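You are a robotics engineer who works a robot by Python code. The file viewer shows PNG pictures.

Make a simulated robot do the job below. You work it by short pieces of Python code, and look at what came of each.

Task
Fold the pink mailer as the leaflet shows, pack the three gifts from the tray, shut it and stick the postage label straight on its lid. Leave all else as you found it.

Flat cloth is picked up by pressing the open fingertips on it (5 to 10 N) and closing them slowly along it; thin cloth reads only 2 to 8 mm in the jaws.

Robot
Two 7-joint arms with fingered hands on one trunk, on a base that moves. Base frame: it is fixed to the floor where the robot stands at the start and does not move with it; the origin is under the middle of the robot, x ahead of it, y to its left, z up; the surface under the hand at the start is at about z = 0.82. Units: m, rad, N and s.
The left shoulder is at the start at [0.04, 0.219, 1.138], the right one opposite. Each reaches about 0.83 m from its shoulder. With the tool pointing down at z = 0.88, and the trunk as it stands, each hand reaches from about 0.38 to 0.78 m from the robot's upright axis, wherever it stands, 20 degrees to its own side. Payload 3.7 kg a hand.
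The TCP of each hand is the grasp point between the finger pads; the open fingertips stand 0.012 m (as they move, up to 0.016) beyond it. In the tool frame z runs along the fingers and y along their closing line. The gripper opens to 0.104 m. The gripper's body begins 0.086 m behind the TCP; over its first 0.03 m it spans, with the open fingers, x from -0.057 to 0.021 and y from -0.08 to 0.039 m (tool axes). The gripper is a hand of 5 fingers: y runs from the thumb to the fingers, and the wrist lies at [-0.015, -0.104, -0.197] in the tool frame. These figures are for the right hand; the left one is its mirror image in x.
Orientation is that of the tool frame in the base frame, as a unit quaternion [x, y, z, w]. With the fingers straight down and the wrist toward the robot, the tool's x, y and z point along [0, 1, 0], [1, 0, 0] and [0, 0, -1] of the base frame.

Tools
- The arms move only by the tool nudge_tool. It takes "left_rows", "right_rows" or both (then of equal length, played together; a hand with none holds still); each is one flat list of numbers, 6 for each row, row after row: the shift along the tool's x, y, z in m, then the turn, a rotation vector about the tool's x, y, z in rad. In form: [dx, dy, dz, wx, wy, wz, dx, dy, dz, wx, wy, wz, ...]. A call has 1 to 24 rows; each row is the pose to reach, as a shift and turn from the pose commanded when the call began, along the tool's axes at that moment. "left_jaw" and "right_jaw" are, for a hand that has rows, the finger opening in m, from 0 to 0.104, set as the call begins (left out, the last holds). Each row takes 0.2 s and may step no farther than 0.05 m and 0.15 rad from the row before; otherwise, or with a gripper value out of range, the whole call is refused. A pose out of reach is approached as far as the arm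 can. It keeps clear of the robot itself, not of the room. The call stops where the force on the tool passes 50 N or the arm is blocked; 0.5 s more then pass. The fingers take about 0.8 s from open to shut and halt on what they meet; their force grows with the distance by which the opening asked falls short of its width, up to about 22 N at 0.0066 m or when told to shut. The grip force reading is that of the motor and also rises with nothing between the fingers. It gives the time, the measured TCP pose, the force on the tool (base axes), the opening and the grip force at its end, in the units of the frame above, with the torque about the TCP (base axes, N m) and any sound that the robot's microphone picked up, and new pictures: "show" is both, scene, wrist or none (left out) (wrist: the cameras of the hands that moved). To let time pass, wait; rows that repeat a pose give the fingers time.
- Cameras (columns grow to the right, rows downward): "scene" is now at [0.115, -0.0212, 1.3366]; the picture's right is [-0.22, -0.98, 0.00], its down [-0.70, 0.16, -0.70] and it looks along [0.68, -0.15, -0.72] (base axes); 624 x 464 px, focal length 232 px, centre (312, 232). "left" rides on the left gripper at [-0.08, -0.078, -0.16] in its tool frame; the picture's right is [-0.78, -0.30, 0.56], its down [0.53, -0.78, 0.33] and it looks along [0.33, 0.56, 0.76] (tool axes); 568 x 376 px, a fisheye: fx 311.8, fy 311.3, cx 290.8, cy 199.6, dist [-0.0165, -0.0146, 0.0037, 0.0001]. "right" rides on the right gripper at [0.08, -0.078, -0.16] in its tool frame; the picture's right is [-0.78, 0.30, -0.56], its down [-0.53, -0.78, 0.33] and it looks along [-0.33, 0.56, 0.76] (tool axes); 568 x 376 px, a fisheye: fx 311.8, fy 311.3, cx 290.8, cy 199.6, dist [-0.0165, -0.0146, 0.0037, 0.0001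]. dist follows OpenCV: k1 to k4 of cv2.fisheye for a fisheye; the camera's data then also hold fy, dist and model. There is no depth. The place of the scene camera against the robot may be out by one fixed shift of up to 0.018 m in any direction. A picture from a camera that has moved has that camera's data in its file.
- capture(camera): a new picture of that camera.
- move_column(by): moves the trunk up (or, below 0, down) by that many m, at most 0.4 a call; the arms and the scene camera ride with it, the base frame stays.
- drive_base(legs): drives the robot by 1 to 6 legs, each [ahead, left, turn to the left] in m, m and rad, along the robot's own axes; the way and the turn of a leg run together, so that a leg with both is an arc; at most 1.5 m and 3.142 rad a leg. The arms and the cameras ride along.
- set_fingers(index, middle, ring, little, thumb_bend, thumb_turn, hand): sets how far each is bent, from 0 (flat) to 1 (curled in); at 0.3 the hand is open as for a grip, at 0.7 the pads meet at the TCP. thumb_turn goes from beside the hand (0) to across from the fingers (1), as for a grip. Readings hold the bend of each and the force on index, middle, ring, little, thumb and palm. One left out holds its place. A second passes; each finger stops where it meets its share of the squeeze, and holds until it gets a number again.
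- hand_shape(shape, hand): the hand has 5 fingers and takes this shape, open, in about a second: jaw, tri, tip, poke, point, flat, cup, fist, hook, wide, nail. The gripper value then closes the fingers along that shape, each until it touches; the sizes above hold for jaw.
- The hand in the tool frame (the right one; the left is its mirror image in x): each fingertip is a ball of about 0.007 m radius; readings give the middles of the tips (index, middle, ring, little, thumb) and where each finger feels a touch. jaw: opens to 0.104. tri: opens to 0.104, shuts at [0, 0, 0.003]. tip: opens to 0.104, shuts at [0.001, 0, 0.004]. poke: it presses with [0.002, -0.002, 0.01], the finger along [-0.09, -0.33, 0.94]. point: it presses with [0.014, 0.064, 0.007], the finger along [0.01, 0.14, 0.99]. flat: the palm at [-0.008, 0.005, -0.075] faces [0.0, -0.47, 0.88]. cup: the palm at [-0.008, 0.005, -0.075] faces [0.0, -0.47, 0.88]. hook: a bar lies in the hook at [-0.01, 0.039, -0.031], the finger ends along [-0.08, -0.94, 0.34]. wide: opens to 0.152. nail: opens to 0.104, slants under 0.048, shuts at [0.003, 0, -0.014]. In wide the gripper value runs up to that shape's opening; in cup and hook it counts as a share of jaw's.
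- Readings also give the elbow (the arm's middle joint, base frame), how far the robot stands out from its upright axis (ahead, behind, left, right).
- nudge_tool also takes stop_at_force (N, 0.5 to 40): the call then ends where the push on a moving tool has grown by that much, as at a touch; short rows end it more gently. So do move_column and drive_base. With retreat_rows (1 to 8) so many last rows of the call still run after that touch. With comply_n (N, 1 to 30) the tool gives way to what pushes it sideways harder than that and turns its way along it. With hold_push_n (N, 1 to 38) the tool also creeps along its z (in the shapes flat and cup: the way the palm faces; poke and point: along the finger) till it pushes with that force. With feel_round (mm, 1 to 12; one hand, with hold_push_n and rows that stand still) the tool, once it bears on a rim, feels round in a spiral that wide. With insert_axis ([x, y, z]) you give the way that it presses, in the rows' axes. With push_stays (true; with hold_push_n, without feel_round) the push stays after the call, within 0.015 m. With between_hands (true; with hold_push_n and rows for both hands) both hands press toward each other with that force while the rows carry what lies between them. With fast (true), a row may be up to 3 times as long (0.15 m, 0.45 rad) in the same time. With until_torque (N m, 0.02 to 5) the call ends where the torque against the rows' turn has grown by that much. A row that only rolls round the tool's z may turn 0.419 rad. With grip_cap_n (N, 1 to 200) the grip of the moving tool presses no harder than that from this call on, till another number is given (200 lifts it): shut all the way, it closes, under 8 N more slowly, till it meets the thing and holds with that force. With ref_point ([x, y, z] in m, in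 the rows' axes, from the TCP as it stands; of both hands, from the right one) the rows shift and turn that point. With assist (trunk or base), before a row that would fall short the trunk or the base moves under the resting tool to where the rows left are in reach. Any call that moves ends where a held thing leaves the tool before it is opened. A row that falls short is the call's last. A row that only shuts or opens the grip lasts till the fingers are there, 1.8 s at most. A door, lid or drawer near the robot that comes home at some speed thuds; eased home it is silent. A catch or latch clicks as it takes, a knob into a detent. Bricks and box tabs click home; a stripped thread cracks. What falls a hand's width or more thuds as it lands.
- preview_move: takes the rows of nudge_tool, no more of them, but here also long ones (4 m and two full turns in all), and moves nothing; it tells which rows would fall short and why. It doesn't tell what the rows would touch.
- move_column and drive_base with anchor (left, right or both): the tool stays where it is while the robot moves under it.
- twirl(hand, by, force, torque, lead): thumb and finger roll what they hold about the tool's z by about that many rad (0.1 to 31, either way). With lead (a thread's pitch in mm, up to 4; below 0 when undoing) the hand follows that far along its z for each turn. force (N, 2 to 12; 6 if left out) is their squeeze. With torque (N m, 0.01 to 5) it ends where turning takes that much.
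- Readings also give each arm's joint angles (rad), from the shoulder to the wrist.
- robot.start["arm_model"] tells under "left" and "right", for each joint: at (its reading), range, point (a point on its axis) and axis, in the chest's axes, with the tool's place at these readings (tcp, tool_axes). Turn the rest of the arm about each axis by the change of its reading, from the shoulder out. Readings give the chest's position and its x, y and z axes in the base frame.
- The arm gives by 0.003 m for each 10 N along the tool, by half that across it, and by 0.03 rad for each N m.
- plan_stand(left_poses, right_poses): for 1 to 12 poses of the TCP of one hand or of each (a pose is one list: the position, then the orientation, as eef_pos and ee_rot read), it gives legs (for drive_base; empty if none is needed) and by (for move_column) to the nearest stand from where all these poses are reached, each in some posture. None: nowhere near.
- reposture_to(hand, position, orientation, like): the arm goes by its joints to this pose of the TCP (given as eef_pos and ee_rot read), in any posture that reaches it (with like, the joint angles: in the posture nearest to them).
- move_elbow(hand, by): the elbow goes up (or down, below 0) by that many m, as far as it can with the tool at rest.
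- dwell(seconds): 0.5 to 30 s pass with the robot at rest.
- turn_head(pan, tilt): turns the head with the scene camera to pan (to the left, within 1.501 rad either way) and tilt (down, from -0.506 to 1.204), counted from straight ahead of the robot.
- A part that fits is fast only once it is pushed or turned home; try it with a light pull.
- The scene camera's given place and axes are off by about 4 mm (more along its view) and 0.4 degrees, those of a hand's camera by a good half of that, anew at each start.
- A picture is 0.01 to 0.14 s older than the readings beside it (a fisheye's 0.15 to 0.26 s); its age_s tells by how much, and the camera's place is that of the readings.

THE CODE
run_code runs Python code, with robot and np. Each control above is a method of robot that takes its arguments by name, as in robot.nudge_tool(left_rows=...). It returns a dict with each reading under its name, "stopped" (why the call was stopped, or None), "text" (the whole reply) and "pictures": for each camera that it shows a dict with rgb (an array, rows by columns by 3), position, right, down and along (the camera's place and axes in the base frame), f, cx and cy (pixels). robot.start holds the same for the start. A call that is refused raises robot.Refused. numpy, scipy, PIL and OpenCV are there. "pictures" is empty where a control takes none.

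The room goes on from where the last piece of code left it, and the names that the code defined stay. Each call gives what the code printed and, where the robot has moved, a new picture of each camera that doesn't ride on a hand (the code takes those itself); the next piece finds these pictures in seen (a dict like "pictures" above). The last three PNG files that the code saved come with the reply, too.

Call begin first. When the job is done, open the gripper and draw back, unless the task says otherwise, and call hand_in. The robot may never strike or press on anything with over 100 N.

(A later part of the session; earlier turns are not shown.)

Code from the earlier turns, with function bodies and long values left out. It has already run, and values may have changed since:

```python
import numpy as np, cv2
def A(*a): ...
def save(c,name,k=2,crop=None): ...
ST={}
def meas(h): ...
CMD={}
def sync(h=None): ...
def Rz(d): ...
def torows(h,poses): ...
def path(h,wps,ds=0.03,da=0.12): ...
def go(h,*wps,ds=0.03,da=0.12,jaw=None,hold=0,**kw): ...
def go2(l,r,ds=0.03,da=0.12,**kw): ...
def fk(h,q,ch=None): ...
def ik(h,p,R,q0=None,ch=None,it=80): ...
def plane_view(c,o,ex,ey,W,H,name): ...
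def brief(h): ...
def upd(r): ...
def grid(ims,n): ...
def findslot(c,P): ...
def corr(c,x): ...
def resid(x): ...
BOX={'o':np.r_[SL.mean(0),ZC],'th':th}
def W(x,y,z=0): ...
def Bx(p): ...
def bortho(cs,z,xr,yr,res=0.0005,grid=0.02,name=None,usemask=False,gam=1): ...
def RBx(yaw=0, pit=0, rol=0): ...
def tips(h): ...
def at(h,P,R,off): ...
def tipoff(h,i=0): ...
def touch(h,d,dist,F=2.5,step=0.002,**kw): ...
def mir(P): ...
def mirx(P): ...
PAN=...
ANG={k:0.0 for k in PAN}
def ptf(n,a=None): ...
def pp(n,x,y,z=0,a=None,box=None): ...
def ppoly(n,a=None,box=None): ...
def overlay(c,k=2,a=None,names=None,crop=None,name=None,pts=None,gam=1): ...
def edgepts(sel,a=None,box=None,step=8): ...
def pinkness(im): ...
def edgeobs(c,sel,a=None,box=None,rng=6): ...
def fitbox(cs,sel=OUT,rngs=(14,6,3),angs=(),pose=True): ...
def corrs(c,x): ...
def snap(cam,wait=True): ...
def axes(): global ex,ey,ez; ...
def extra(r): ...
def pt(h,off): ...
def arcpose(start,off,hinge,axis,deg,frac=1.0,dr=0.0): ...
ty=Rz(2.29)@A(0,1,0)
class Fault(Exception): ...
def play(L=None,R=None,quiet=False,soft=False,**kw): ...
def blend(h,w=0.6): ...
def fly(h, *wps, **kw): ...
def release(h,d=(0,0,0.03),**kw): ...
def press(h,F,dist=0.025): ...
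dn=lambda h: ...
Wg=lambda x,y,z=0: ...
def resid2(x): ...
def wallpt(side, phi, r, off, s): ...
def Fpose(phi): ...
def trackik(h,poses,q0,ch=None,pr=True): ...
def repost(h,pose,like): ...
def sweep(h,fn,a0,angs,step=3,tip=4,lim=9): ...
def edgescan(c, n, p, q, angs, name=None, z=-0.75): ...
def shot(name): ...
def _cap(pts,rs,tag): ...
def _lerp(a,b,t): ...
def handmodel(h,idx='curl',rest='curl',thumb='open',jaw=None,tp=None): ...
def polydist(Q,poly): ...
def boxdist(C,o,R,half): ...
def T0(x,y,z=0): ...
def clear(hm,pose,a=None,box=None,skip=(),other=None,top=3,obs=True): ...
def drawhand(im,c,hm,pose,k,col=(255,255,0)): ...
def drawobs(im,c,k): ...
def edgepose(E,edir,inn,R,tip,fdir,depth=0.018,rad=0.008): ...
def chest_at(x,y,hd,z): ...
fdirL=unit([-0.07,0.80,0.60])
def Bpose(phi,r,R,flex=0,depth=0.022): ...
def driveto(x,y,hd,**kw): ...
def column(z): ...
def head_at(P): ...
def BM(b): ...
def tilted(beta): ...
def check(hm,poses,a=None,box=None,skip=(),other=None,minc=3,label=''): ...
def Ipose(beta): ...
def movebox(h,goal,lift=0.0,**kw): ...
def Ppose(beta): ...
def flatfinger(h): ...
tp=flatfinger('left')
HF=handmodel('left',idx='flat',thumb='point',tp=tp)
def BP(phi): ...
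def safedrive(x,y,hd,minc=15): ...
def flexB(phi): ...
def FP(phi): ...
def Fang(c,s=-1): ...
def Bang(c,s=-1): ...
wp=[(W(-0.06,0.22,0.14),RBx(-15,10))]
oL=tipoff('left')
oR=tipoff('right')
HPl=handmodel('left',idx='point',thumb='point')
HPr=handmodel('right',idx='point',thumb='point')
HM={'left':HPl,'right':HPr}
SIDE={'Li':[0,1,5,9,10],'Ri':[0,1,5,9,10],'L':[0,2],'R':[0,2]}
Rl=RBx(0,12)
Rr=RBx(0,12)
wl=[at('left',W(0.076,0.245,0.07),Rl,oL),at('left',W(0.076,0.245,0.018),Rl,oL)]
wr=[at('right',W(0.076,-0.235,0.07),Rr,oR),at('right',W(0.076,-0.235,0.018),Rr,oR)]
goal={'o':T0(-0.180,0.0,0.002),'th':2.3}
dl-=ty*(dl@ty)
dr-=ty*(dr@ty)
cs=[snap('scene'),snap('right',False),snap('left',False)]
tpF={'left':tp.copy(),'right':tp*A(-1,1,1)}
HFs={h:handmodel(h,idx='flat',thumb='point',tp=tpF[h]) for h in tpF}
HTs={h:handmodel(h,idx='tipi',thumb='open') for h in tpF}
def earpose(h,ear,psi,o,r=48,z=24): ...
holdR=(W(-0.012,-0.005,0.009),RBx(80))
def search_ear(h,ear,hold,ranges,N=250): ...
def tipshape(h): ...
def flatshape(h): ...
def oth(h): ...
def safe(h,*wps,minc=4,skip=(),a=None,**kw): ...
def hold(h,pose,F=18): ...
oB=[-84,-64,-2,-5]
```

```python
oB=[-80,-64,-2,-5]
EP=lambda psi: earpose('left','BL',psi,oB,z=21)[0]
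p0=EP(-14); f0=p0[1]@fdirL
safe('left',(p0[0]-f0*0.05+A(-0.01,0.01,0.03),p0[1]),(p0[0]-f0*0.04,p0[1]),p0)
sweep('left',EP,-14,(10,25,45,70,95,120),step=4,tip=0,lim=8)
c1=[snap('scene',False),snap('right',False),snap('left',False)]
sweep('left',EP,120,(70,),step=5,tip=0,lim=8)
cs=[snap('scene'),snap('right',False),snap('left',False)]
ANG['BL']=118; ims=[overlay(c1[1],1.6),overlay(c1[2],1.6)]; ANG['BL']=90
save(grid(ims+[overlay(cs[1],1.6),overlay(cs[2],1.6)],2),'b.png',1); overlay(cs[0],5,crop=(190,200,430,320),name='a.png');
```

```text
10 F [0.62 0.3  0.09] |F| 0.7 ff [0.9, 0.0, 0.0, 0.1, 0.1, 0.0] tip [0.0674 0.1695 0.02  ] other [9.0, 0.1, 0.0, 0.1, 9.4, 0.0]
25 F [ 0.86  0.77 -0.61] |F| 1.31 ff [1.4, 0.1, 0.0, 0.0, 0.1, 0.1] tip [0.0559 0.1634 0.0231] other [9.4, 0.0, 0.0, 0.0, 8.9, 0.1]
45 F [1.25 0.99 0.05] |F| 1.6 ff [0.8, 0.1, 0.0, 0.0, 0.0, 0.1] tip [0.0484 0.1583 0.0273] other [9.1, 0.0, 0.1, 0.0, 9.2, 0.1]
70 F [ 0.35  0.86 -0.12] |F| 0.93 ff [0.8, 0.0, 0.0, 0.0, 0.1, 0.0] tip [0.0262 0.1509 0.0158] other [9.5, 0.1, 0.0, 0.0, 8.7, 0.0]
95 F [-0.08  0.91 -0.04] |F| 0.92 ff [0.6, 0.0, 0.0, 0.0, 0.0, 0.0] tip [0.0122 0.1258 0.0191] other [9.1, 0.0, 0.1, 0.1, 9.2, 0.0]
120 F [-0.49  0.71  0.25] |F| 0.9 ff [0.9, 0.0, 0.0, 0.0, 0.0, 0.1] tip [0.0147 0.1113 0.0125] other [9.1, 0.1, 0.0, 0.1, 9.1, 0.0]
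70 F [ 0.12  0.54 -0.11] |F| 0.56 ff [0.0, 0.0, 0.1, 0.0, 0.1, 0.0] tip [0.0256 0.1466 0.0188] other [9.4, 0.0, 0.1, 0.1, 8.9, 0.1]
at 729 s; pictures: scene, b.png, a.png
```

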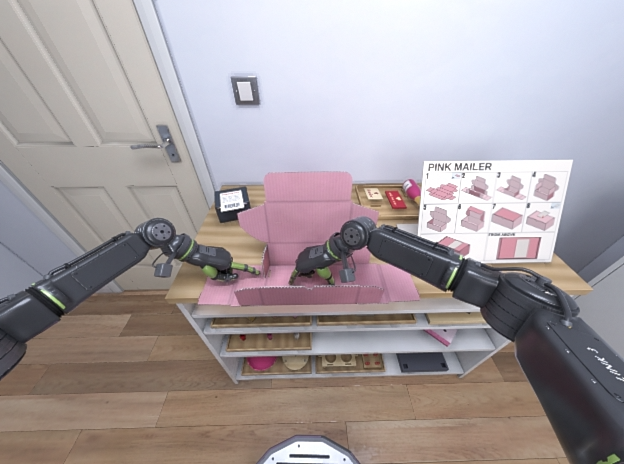

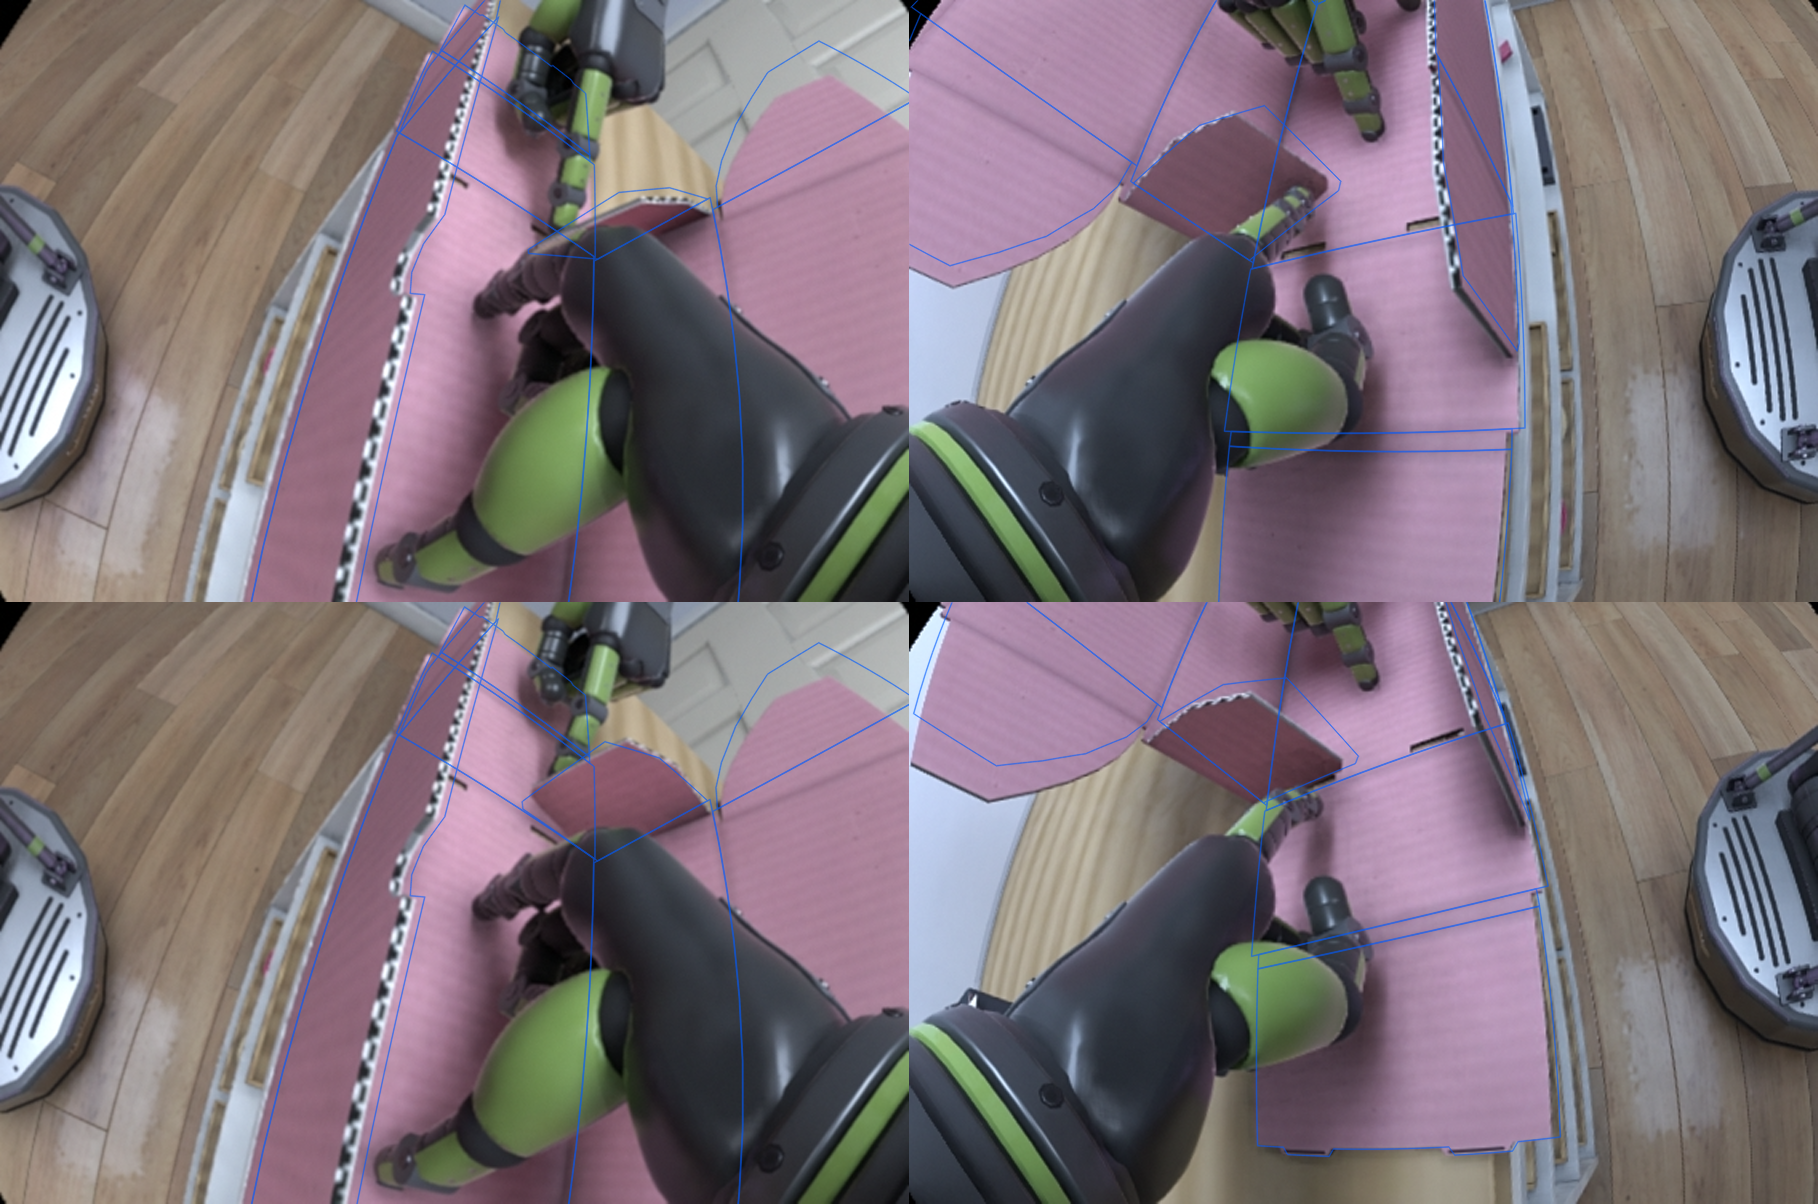

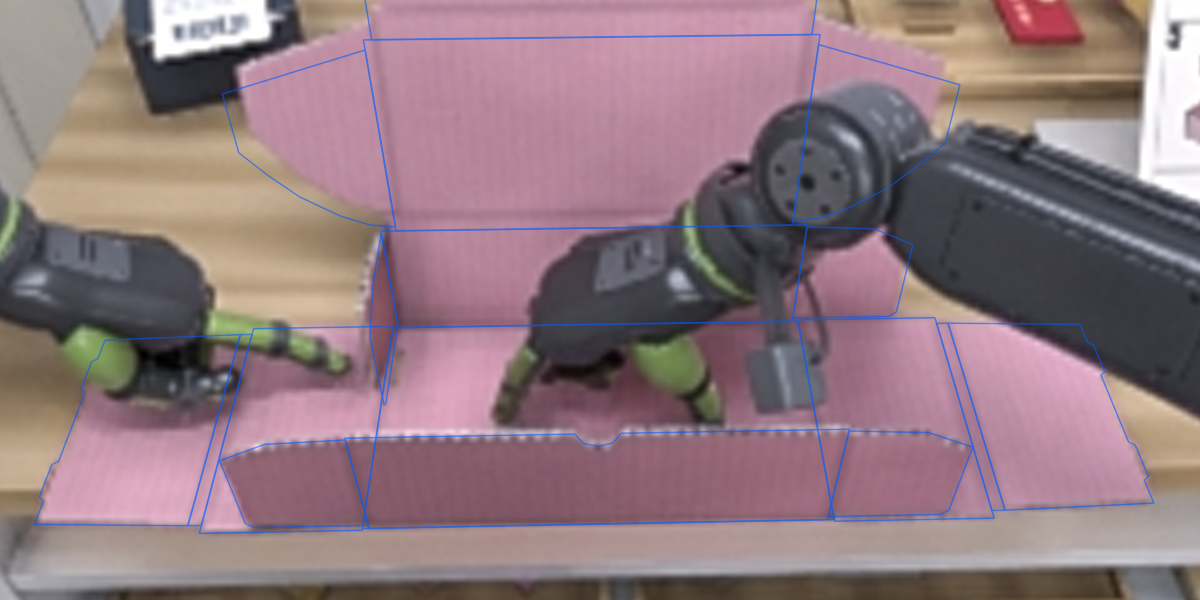

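```python
p,R,pts,ax=fk('right',ST['right_joint angles']); print(ST['right_joint angles'],ST['chest position']); print(Bx(pts[3:])); print(ax[3:]@Rz(BOX['th']))
fitbox([cs[0]],sel={'T':[0,6],'DL':[1,2,3,4,5,6],'Li':[0,1,5,9,10],'Ri':[0,1,5,9,10]},angs=('B',),rngs=(8,4))
print(Fang(cs[2],1),Fang(cs[1],1))
p0=CMD['left']; safe('left',(p0[0]+A(-0.02,0.05,0.10),p0[1]))
cs=[snap('scene'),snap('right',False),snap('left',False)]
overlay(cs[2],3,name='b.png'); overlay(cs[0],4,crop=(170,150,470,330),name='a.png');
```

```text
[1.145, 0.417, -1.363, 1.377, 1.553, -0.962, -0.642] [-0.1102, -0.23, 1.1674]
[[-0.216  -0.3241  0.2276]
 [-0.1426 -0.2637  0.2155]
 [-0.0166 -0.1098  0.2056]
 [-0.0106 -0.0768  0.162 ]]
[[ 0.3182 -0.2015  0.9264]
 [ 0.6328  0.7727 -0.0493]
 [ 0.7115 -0.6054 -0.3569]
 [ 0.1112  0.5985 -0.7934]]
box [ 0.4012 -0.2277  0.822 ] 2.67 {'B': np.float64(80.5)} n [41] med res 0.16
(107.3, 5.3) (88.1, 39.0)
at 735 s; pictures: scene, b.png, a.png
```

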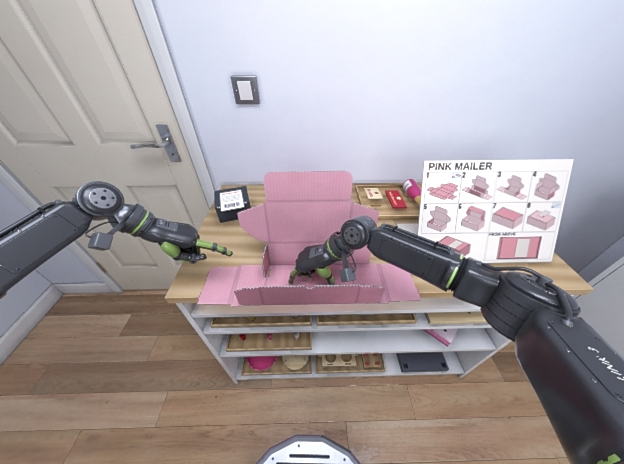

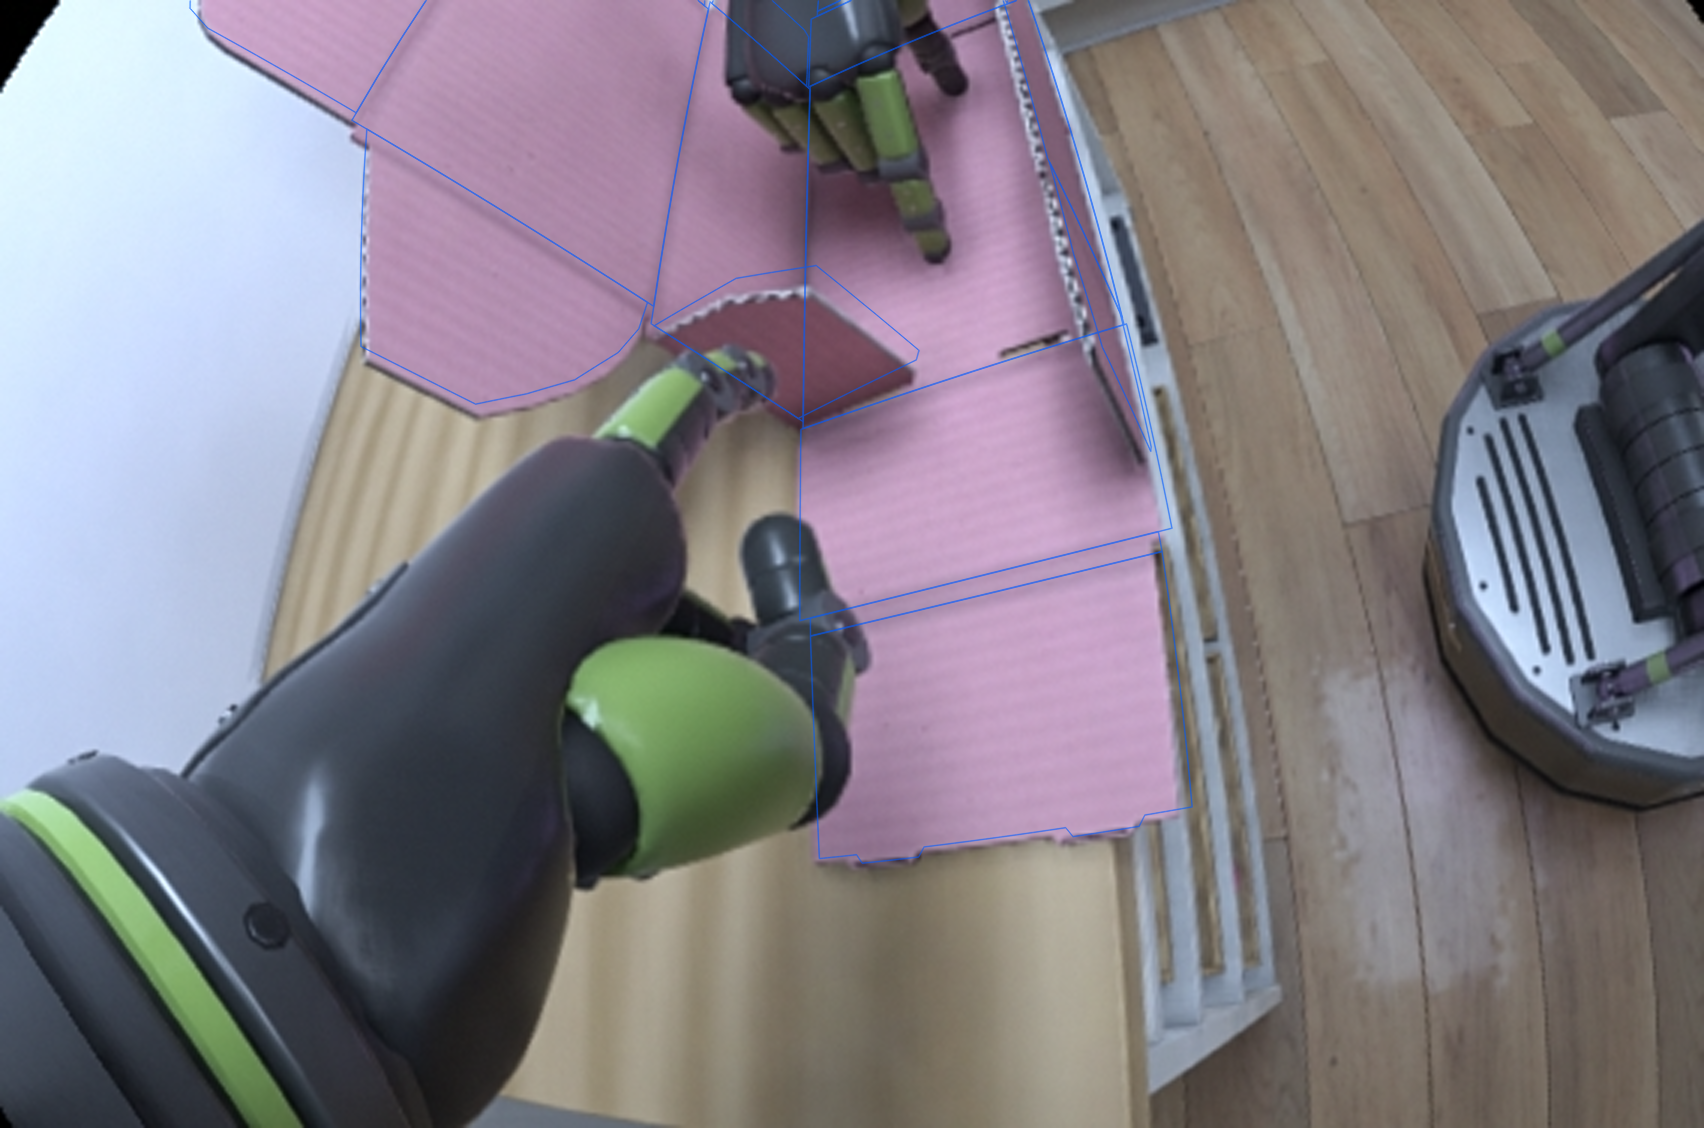

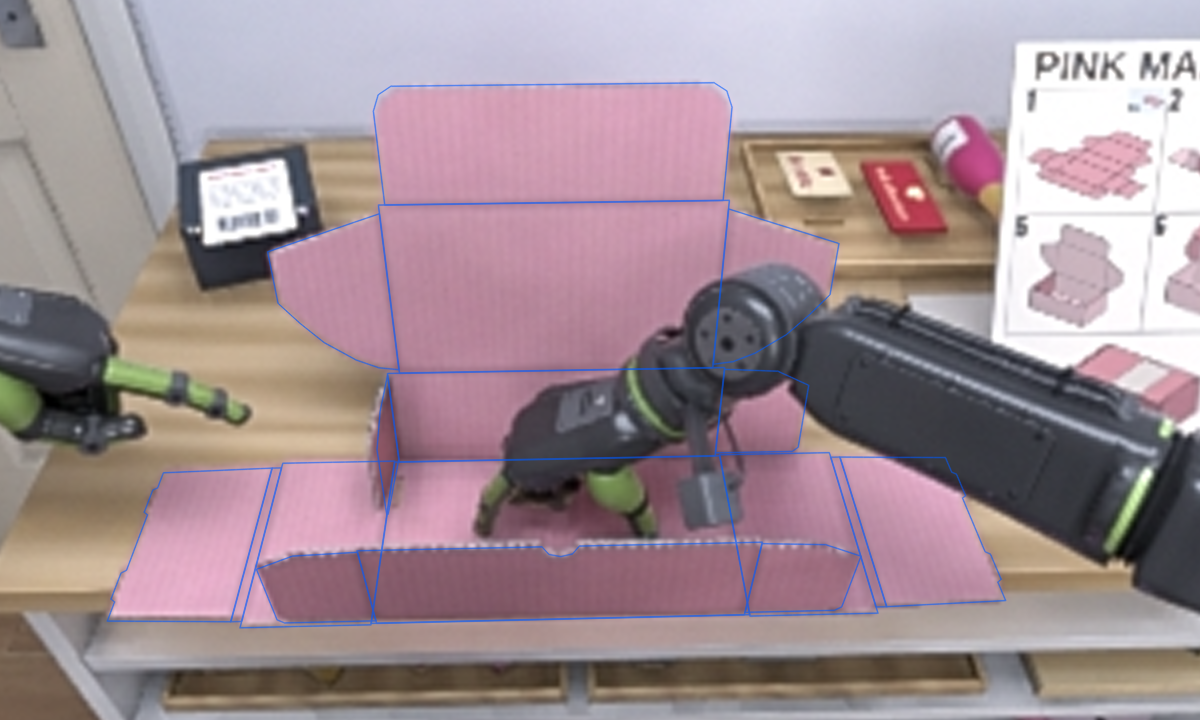

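```python
LIDS={'T':[0,1,2,3,4,5,6],'DL':[1,2,3,4,5,6]}
def lidfit(c): fitbox([c],sel=LIDS,angs=('B',),rngs=(6,3),pose=False)
def grad_top(c):
    k=pinkness(c['rgb'])[150:200,285:335].mean(1); g=c['rgb'].astype(float)[150:200,285:335,1].mean(1); d=np.diff(k); j=np.argmax(d); w=np.clip(d[j-2:j+3],0,None); return round(float(150+(w*np.arange(j-2,j+3)).sum()/w.sum()),2)
for i in range(3):
    c=snap('scene'); lidfit(c); print(ST['t'],grad_top(c),Fang(snap('right',False),1))
    upd(robot.dwell(seconds=10))
```

```text
box [ 0.4012 -0.2277  0.822 ] 2.67 {'B': np.float64(80.6)} n [25] med res 0.2
737.3 170.8 (88.9, 42.1)
box [ 0.4012 -0.2277  0.822 ] 2.67 {'B': np.float64(80.6)} n [25] med res 0.18
749.1 170.78 (88.9, 40.9)
box [ 0.4012 -0.2277  0.822 ] 2.67 {'B': np.float64(80.5)} n [25] med res 0.23
760.8 170.77 (88.9, 40.6)
at 772 s; pictures: scene
```

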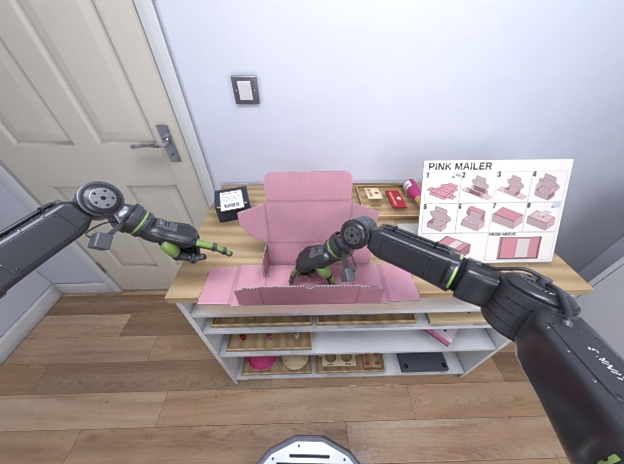

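```python
import inspect
for k,v in PAN.items(): print(k,v)
print(ANG,BOX)
print(brief('left')); print(brief('right'))
print(ST['robot x, y, heading'],ST['chest position'])
cS=snap('scene'); cL=snap('left',False); cR=snap('right',False)
overlay(cS,2,name='a.png'); overlay(cL,2,name='b.png'); overlay(cR,2,name='c.png')
```

```text
base (None, [(-67, -123), (-67, 123), (67, 123), (67, -123)], None, None)
F ('base', [(-67, -119.5), (-149, -119.5), (-149, -11), (-141, -7), (-138.5, 0), (-141, 7), (-149, 11), (-149, 119.5), (-67, 119.5)], (-67, 0), (0, 1, 0))
B ('base', [(67, -119.5), (149, -119.5), (149, 119.5), (67, 119.5)], (67, 0), (0, -1, 0))
FL ('F', [(-70, 119.5), (-70, 178), (-74, 182), (-132, 182), (-145, 158), (-147.5, 119.5)], (0, 119.5), (1, 0, 0))
FR ('F', [(-70, -119.5), (-70, -178), (-74, -182), (-132, -182), (-145, -158), (-147.5, -119.5)], (0, -119.5), (-1, 0, 0))
BL ('B', [(70, 119.5), (70, 178), (74, 182), (132, 182), (145, 158), (147.5, 119.5)], (0, 119.5), (1, 0, 0))
BR ('B', [(70, -119.5), (70, -178), (74, -182), (132, -182), (145, -158), (147.5, -119.5)], (0, -119.5), (-1, 0, 0))
lid ('B', [(149, -111), (279, -111), (279, 111), (149, 111)], (149, 0), (0, -1, 0))
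DL ('lid', [(152, 111), (154, 125), (161, 140), (176, 160), (192, 174), (208, 186), (247, 186), (273, 111)], (0, 111), (1, 0, 0))
DR ('lid', [(152, -111), (154, -125), (161, -140), (176, -160), (192, -174), (208, -186), (247, -186), (273, -111)], (0, -111), (-1, 0, 0))
T ('lid', [(279, -107), (340, -107), (350, -103), (355, -95), (355, 95), (350, 103), (340, 107), (279, 107)], (279, 0), (0, -1, 0))
L ('base', [(-68, 123), (-68, 207), (68, 207), (68, 123)], (0, 123), (1, 0, 0))
R ('base', [(-68, -123), (-68, -207), (68, -207), (68, -123)], (0, -123), (-1, 0, 0))
Ls ('L', [(-63.5, 207), (-63.5, 214), (63.5, 214), (63.5, 207)], (0, 207), (1, 0, 0))
Rs ('R', [(-63.5, -207), (-63.5, -214), (63.5, -214), (63.5, -207)], (0, -207), (-1, 0, 0))
Li ('Ls', [(-63.5, 214), (-61, 294), (-47, 294), (-45, 297), (-25, 297), (-23, 294), (23, 294), (25, 297), (45, 297), (47, 294), (61, 294), (63.5, 214)], (0, 214), (1, 0, 0))
Ri ('Rs', [(-63.5, -214), (-61, -294), (-47, -294), (-45, -297), (-25, -297), (-23, -294), (23, -294), (25, -297), (45, -297), (47, -294), (61, -294), (63.5, -214)], (0, -214), (-1, 0, 0))
{'base': 0.0, 'F': 89.5, 'B': np.float64(80.54876596604026), 'FL': 0.0, 'FR': 0.0, 'BL': 90, 'BR': 0.0, 'lid': 0, 'DL': 0.0, 'DR': 0.0, 'T': 0.0, 'L': 0.0, 'R': 0.0, 'Ls': 0.0, 'Rs': 0.0, 'Li': 0.0, 'Ri': 0.0} {'o': array([ 0.4012, -0.2277,  0.822 ]), 'th': np.float64(2.6657284195256827)}
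L p=[0.3741 0.0639 0.9192] err=[ 0.1  0.1 -0.3] ang=0.002 F=[0.0, -0.9, 0.2] T=[0.0, 0.01, 0.01] open=0.0452 ff=[0.0, 0.0, 0.1, 0.0, 0.1, 0.1] meanF=[0.07, -0.01, 0.0]
R p=[ 0.3919 -0.2316  0.8307] err=[-0.9  1.   1.6] ang=0.017 F=[0.7, -0.7, 18.8] T=[0.05, 0.05, 0.11] open=0.0864 ff=[9.8, 0.0, 0.0, 0.0, 8.2, 0.0] meanF=[1.2, 0.1, 18.08]
[-0.1077, -0.2343, -0.0] [-0.1102, -0.2304, 1.1658]
at 776 s; pictures: scene, a.png, b.png, c.png
```

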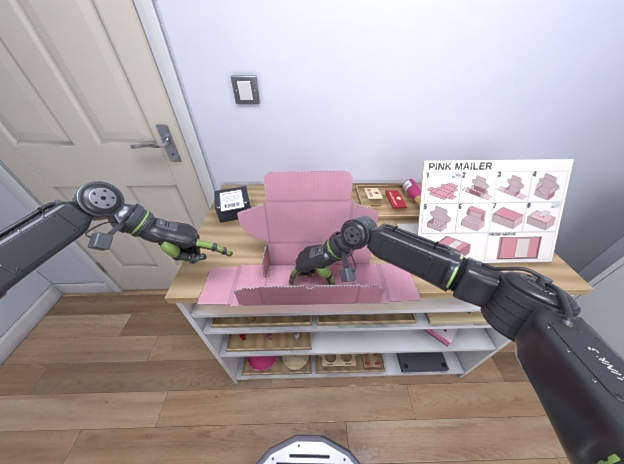

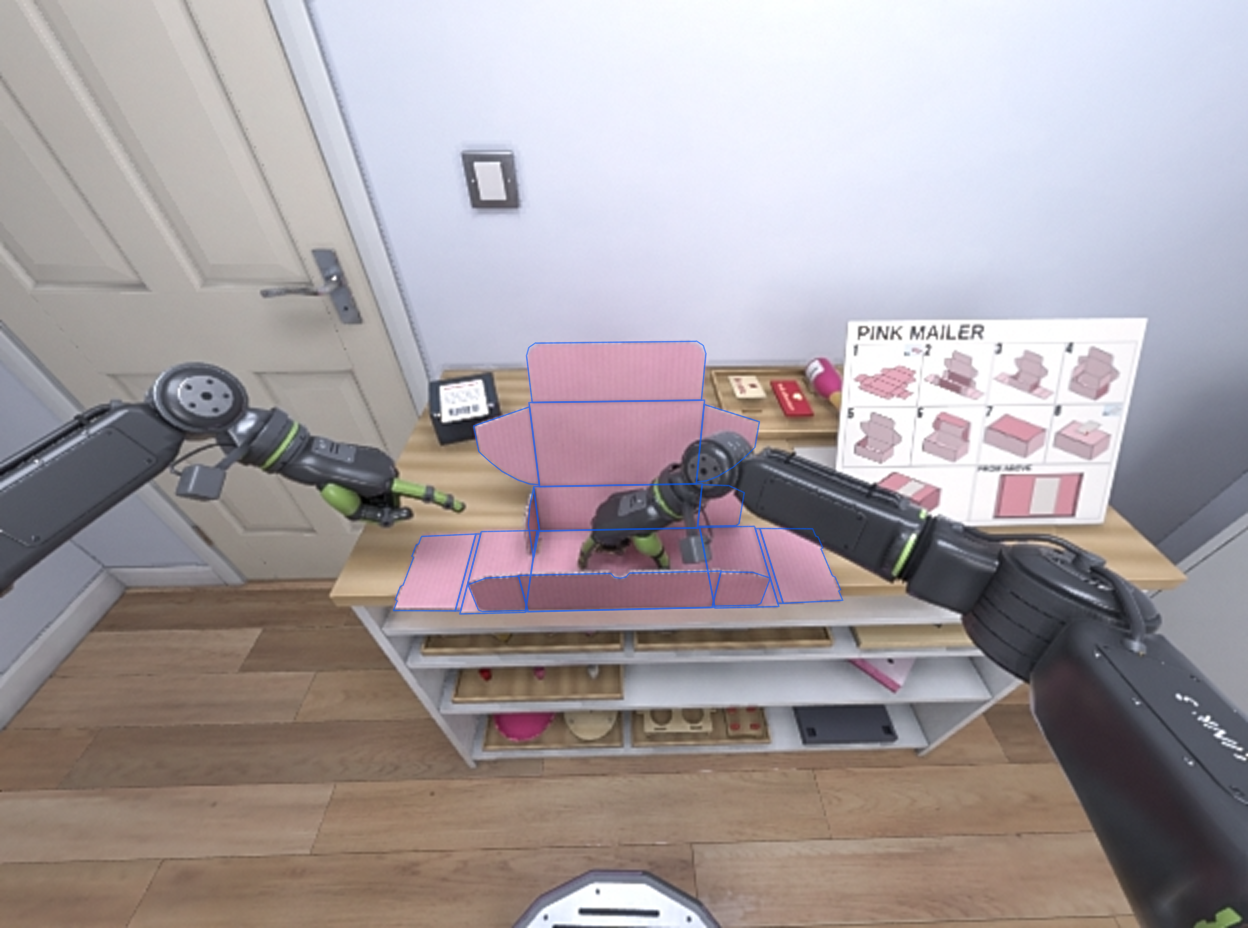

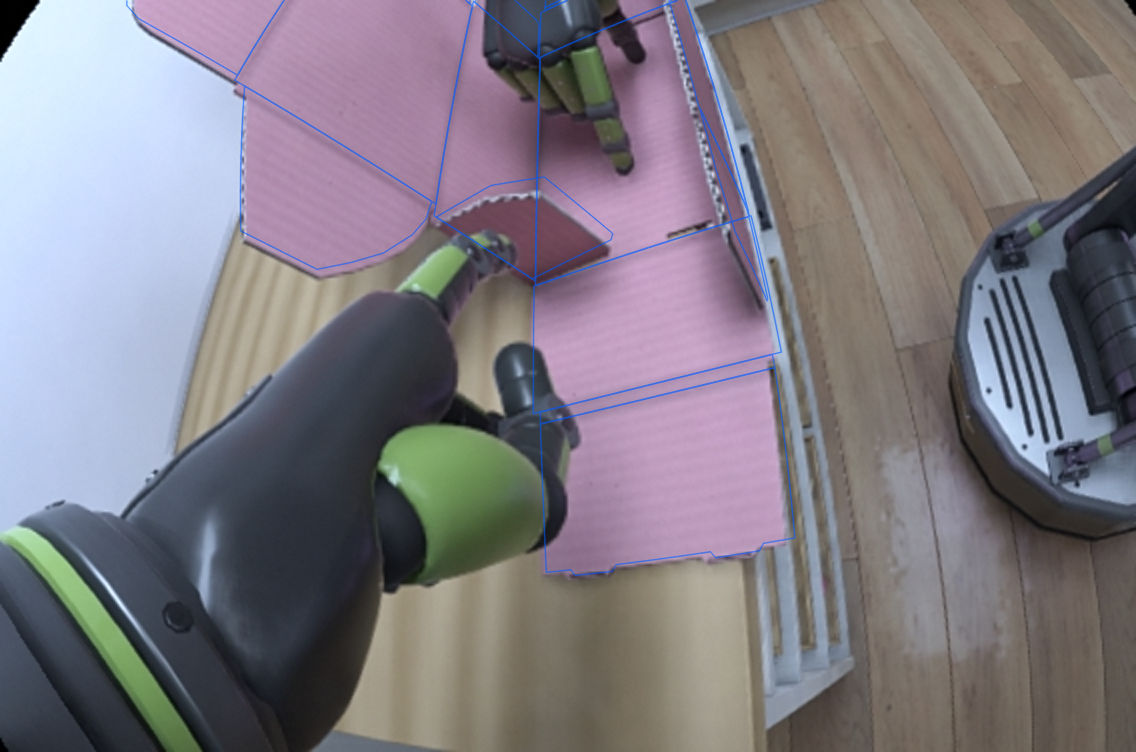

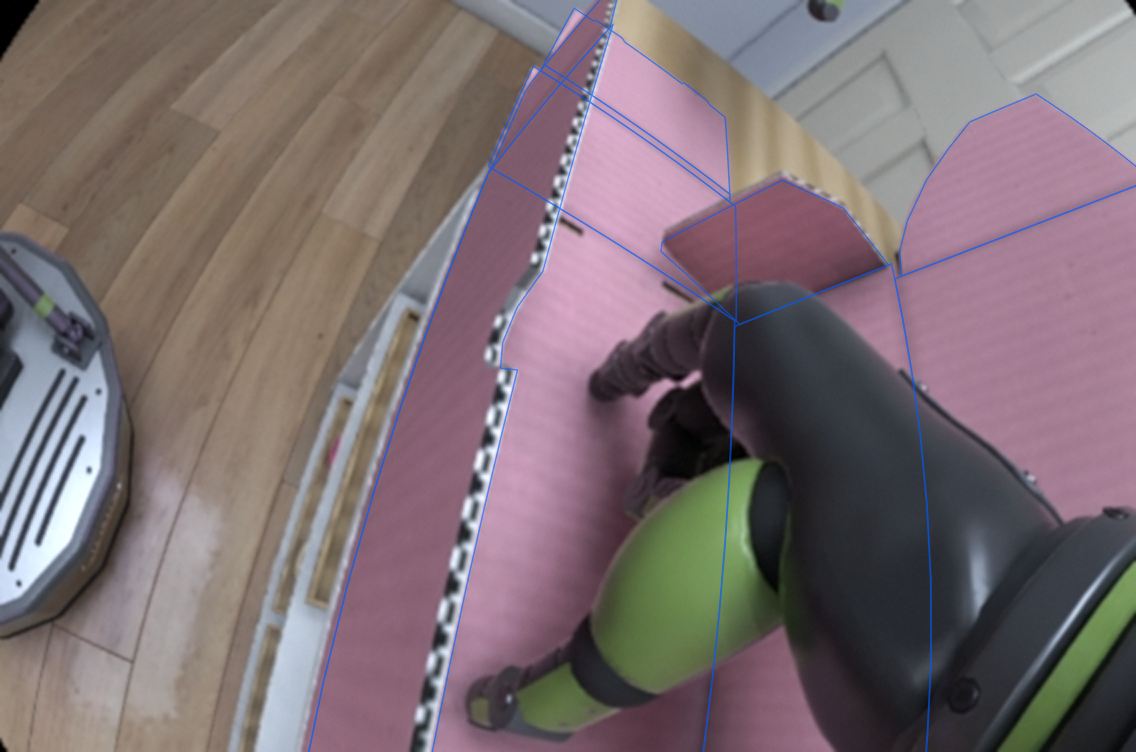

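```python
fitbox([cL,cS,cR],sel={**SIDE,**LIDS},angs=('B',),rngs=(6,3)); axes()
print(SIDE,LIDS)
ANG['BL']=85
def unpose(psi,o,r=50,z=45):
    a=dict(ANG); a['BL']=psi; P=pp('BL',67+z,119.5+r,7.5,a)
    yaw=np.interp(psi,[-10,90],[o[1],o[0]]); R=RBx(yaw,o[2],o[3])
    return at(None,P,R,tpF['left'][0]),a
rng=np.random.default_rng(0); out=[]
for i in range(400):
    o=[rng.uniform(-40,30),rng.uniform(-60,10),rng.uniform(-50,10),rng.uniform(-25,25)]; m=99
    for psi in (92,-10,60,30):
        pose,a=unpose(psi,o); w=clear(HFs['left'],pose,a,skip=[('i2','BL'),('i1','BL')],other=oth('left'),top=1)[0]; w2=clear(HFs['left'],pose,a,skip=[('i2','BL')],top=1,obs=False)[0]
        m=min(m,w[0],w2[0]+12)
        if m<0: break
    out.append((m,o))
out.sort(key=lambda x:-x[0])
for m,o in out[:8]:
    q=None; es=[]
    for psi in (90,40,-10): q,e=ik('left',*unpose(psi,o)[0],q); es.append(round(e,4))
    print(round(m,1),np.round(o),es,np.round(q,2),clear(HFs['left'],unpose(90,o)[0],None,skip=[('i2','BL'),('i1','BL')],other=oth('left')))
```

```text
box [ 0.4009 -0.2252  0.822 ] 2.21 {'B': np.float64(80.0)} n [31, 64, 27] med res 0.5
{'Li': [0, 1, 5, 9, 10], 'Ri': [0, 1, 5, 9, 10], 'L': [0, 2], 'R': [0, 2]} {'T': [0, 1, 2, 3, 4, 5, 6], 'DL': [1, 2, 3, 4, 5, 6]}
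15.5 [ 24.  -7. -34.  22.] [np.float64(0.0), np.float64(0.0002), np.float64(0.0)] [ 1.39  0.56 -1.46  1.51  1.15 -1.74  0.6 ] [(20.4, 'i0', 'BL'), (20.7, 'cam1', 'otherhand'), (26.1, 't2', 'F')]
15.1 [ 23. -11. -38.  23.] [np.float64(0.0), np.float64(0.0), np.float64(0.0)] [ 1.42  0.53 -1.49  1.43  1.19 -1.76  0.48] [(19.7, 'i0', 'BL'), (25.6, 'cam1', 'otherhand'), (30.9, 't2', 'F')]
14.6 [ 18. -14. -35.  22.] [np.float64(0.0), np.float64(0.0), np.float64(0.0)] [ 1.39  0.58 -1.44  1.5   1.14 -1.73  0.45] [(19.3, 'i0', 'BL'), (25.7, 't2', 'F'), (27.6, 'cam1', 'otherhand')]
13.4 [ 29. -31. -39.  14.] [np.float64(0.0), np.float64(0.0), np.float64(0.0)] [ 1.38  0.59 -1.4   1.39  1.22 -1.68  0.11] [(17.6, 'i0', 'BL'), (35.7, 't2', 'F'), (38.7, 'r0', 'FL')]
13.3 [ 14. -38. -34.  18.] [np.float64(0.0), np.float64(0.0), np.float64(0.0002)] [ 1.36  0.68 -1.4   1.52  1.14 -1.57  0.01] [(18.0, 'i0', 'BL'), (22.9, 't2', 'F'), (33.1, 't2', 'FL')]
13.3 [ 20. -11. -32.  13.] [np.float64(0.0), np.float64(0.0), np.float64(0.0)] [ 1.32  0.63 -1.34  1.54  1.16 -1.69  0.57] [(17.9, 'i0', 'BL'), (23.4, 't2', 'F'), (30.8, 'r0', 'FL')]
13.3 [ 22.   6. -39.  17.] [np.float64(0.0002), np.float64(0.0), np.float64(0.0)] [ 1.36  0.48 -1.36  1.34  1.24 -1.84  0.77] [(17.6, 'i0', 'BL'), (32.6, 't2', 'F'), (41.2, 'r0', 'FL')]
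13.2 [ 25. -31. -27.   6.] [np.float64(0.0002), np.float64(0.0001), np.float64(0.0)] [ 1.26  0.76 -1.28  1.57  1.22 -1.48  0.22] [(16.5, 'l0', 'F'), (17.6, 'l0', 'FL'), (17.9, 'i0', 'BL')]
at 776 s; pictures: none, as the robot has not moved
```

```python
oU=[14,-20,-34,18]
UP=lambda psi: unpose(psi,oU)[0]
p0=UP(96)
print(clear(HFs['left'],p0,other=oth('left')))
cur=CMD['left']
mid=(p0[0]+A(-0.01,0.10,0.10),p0[1])
safe('left',(cur[0]+A(-0.02,0,0.03),cur[1]),mid,(p0[0]+A(-0.005,0,0.06),p0[1]),minc=8)
c=snap('scene'); lidfit(c)
safe('left',p0,minc=1,ds=0.015)
print(brief('left')); print(Bx(tips('left')[0]))
c=snap('scene'); lidfit(c); cL=snap('left',False); cR=snap('right',False)
overlay(cL,2,name='b.png'); overlay(cR,2,name='c.png')
```

```text
[(9.6, 'i2', 'BL'), (23.9, 't2', 'F'), (35.8, 'cam1', 'otherhand')]
box [ 0.4009 -0.2252  0.822 ] 2.21 {'B': np.float64(84.6)} n [7] med res 0.26
L p=[ 0.3275 -0.1275  0.9118] err=[-0.3 -1.   0.2] ang=0.002 F=[-0.2, 0.1, 0.7] T=[0.0, 0.01, -0.05] open=0.0452 ff=[0.1, 0.0, 0.0, 0.1, 0.0, 0.1]
[0.0233 0.1045 0.0525]
box [ 0.4009 -0.2252  0.822 ] 2.21 {'B': np.float64(81.8)} n [8] med res 0.56
at 789 s; pictures: scene, b.png, c.png
```

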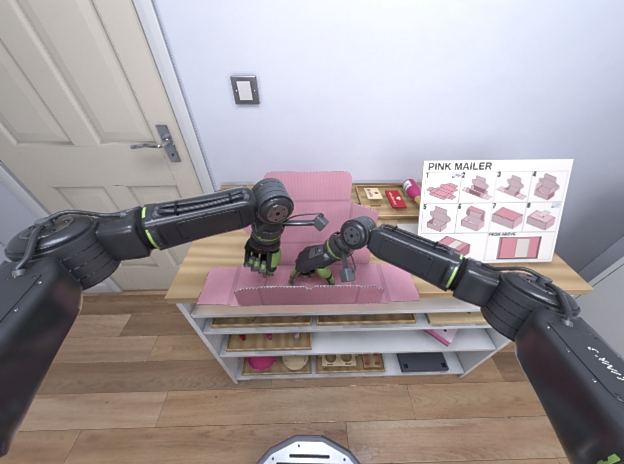

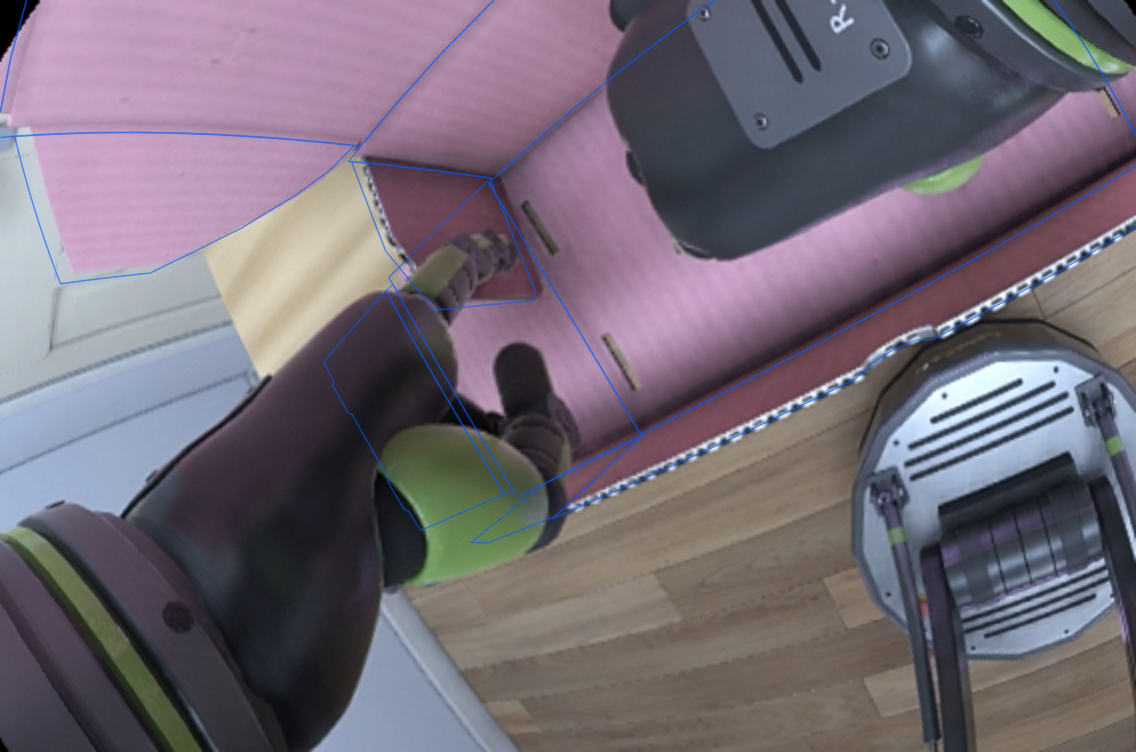

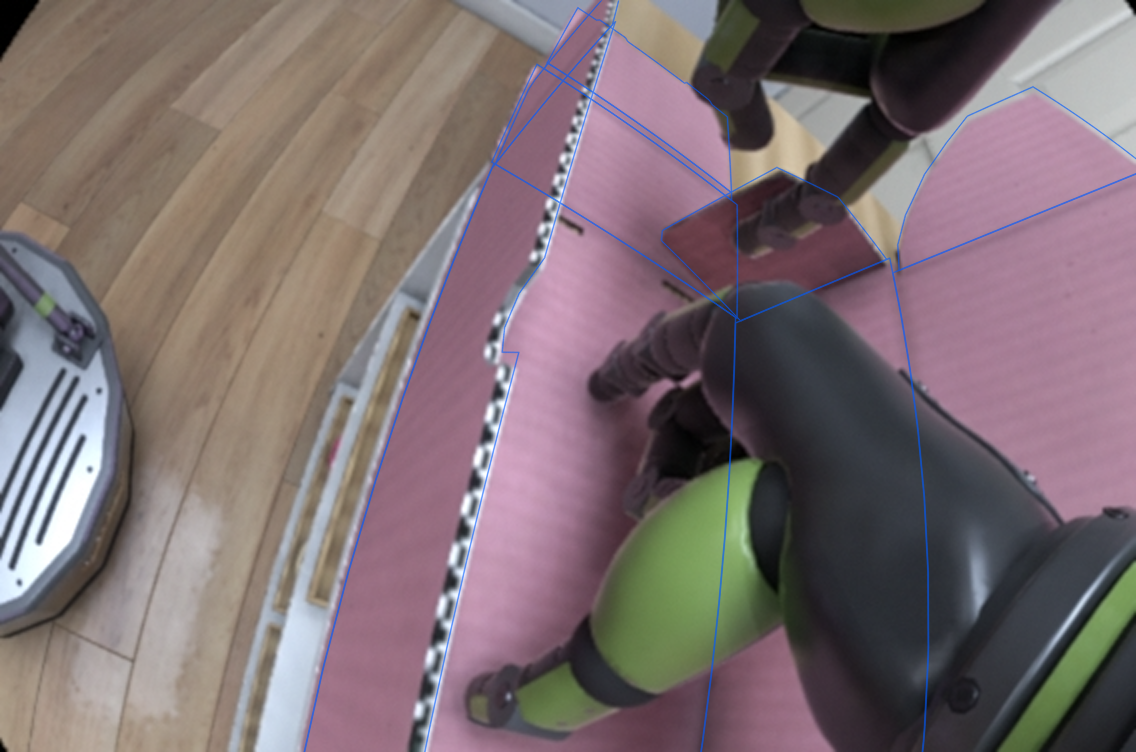

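```python
def Bright():
    c=snap('right'); b=ANG['B']; fitbox([c],sel={'DL':[1,2,3,4,5,6]},angs=('B',),rngs=(14,6,3),pose=False); v=ANG['B']; ANG['B']=b; return c,v
ANG['B']=80.3
Bright()
for a0,a1 in((96,70),(70,45),(45,20),(20,0)):
    sweep('left',UP,a0,[a1],step=5,tip=0,lim=4); cR,v=Bright()
ANG['BL']=0
cL=snap('left',False)
overlay(cL,2,name='b.png'); overlay(cR,2,name='c.png')
```

```text
box [ 0.4009 -0.2252  0.822 ] 2.21 {'B': np.float64(80.7)} n [1] med res 0.0
70 F [-0.12 -0.22  0.14] |F| 0.28 ff [0.3, 0.0, 0.0, 0.0, 0.1, 0.1] tip [0.022  0.1297 0.0509] other [8.9, 0.0, 0.0, 0.0, 8.8, 0.0]
box [ 0.4009 -0.2252  0.822 ] 2.21 {'B': np.float64(80.5)} n [1] med res 0.0
45 F [-0.48 -0.33  0.32] |F| 0.67 ff [0.5, 0.0, 0.0, 0.1, 0.0, 0.0] tip [0.0391 0.1512 0.0526] other [9.3, 0.1, 0.1, 0.1, 8.5, 0.1]
box [ 0.4009 -0.2252  0.822 ] 2.21 {'B': np.float64(80.6)} n [1] med res 0.0
20 F [-0.44 -0.33  0.14] |F| 0.57 ff [0.3, 0.0, 0.0, 0.1, 0.1, 0.1] tip [0.053  0.1635 0.0474] other [9.3, 0.1, 0.0, 0.0, 8.6, 0.0]
box [ 0.4009 -0.2252  0.822 ] 2.21 {'B': np.float64(80.7)} n [1] med res 0.0
0 F [ 0.15  0.08 -0.04] |F| 0.18 ff [0.3, 0.0, 0.0, 0.0, 0.0, 0.0] tip [0.0639 0.1719 0.0436] other [9.6, 0.0, 0.0, 0.0, 8.2, 0.0]
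box [ 0.4009 -0.2252  0.822 ] 2.21 {'B': np.float64(81.2)} n [2] med res 0.0
at 805 s; pictures: scene, b.png, c.png
```

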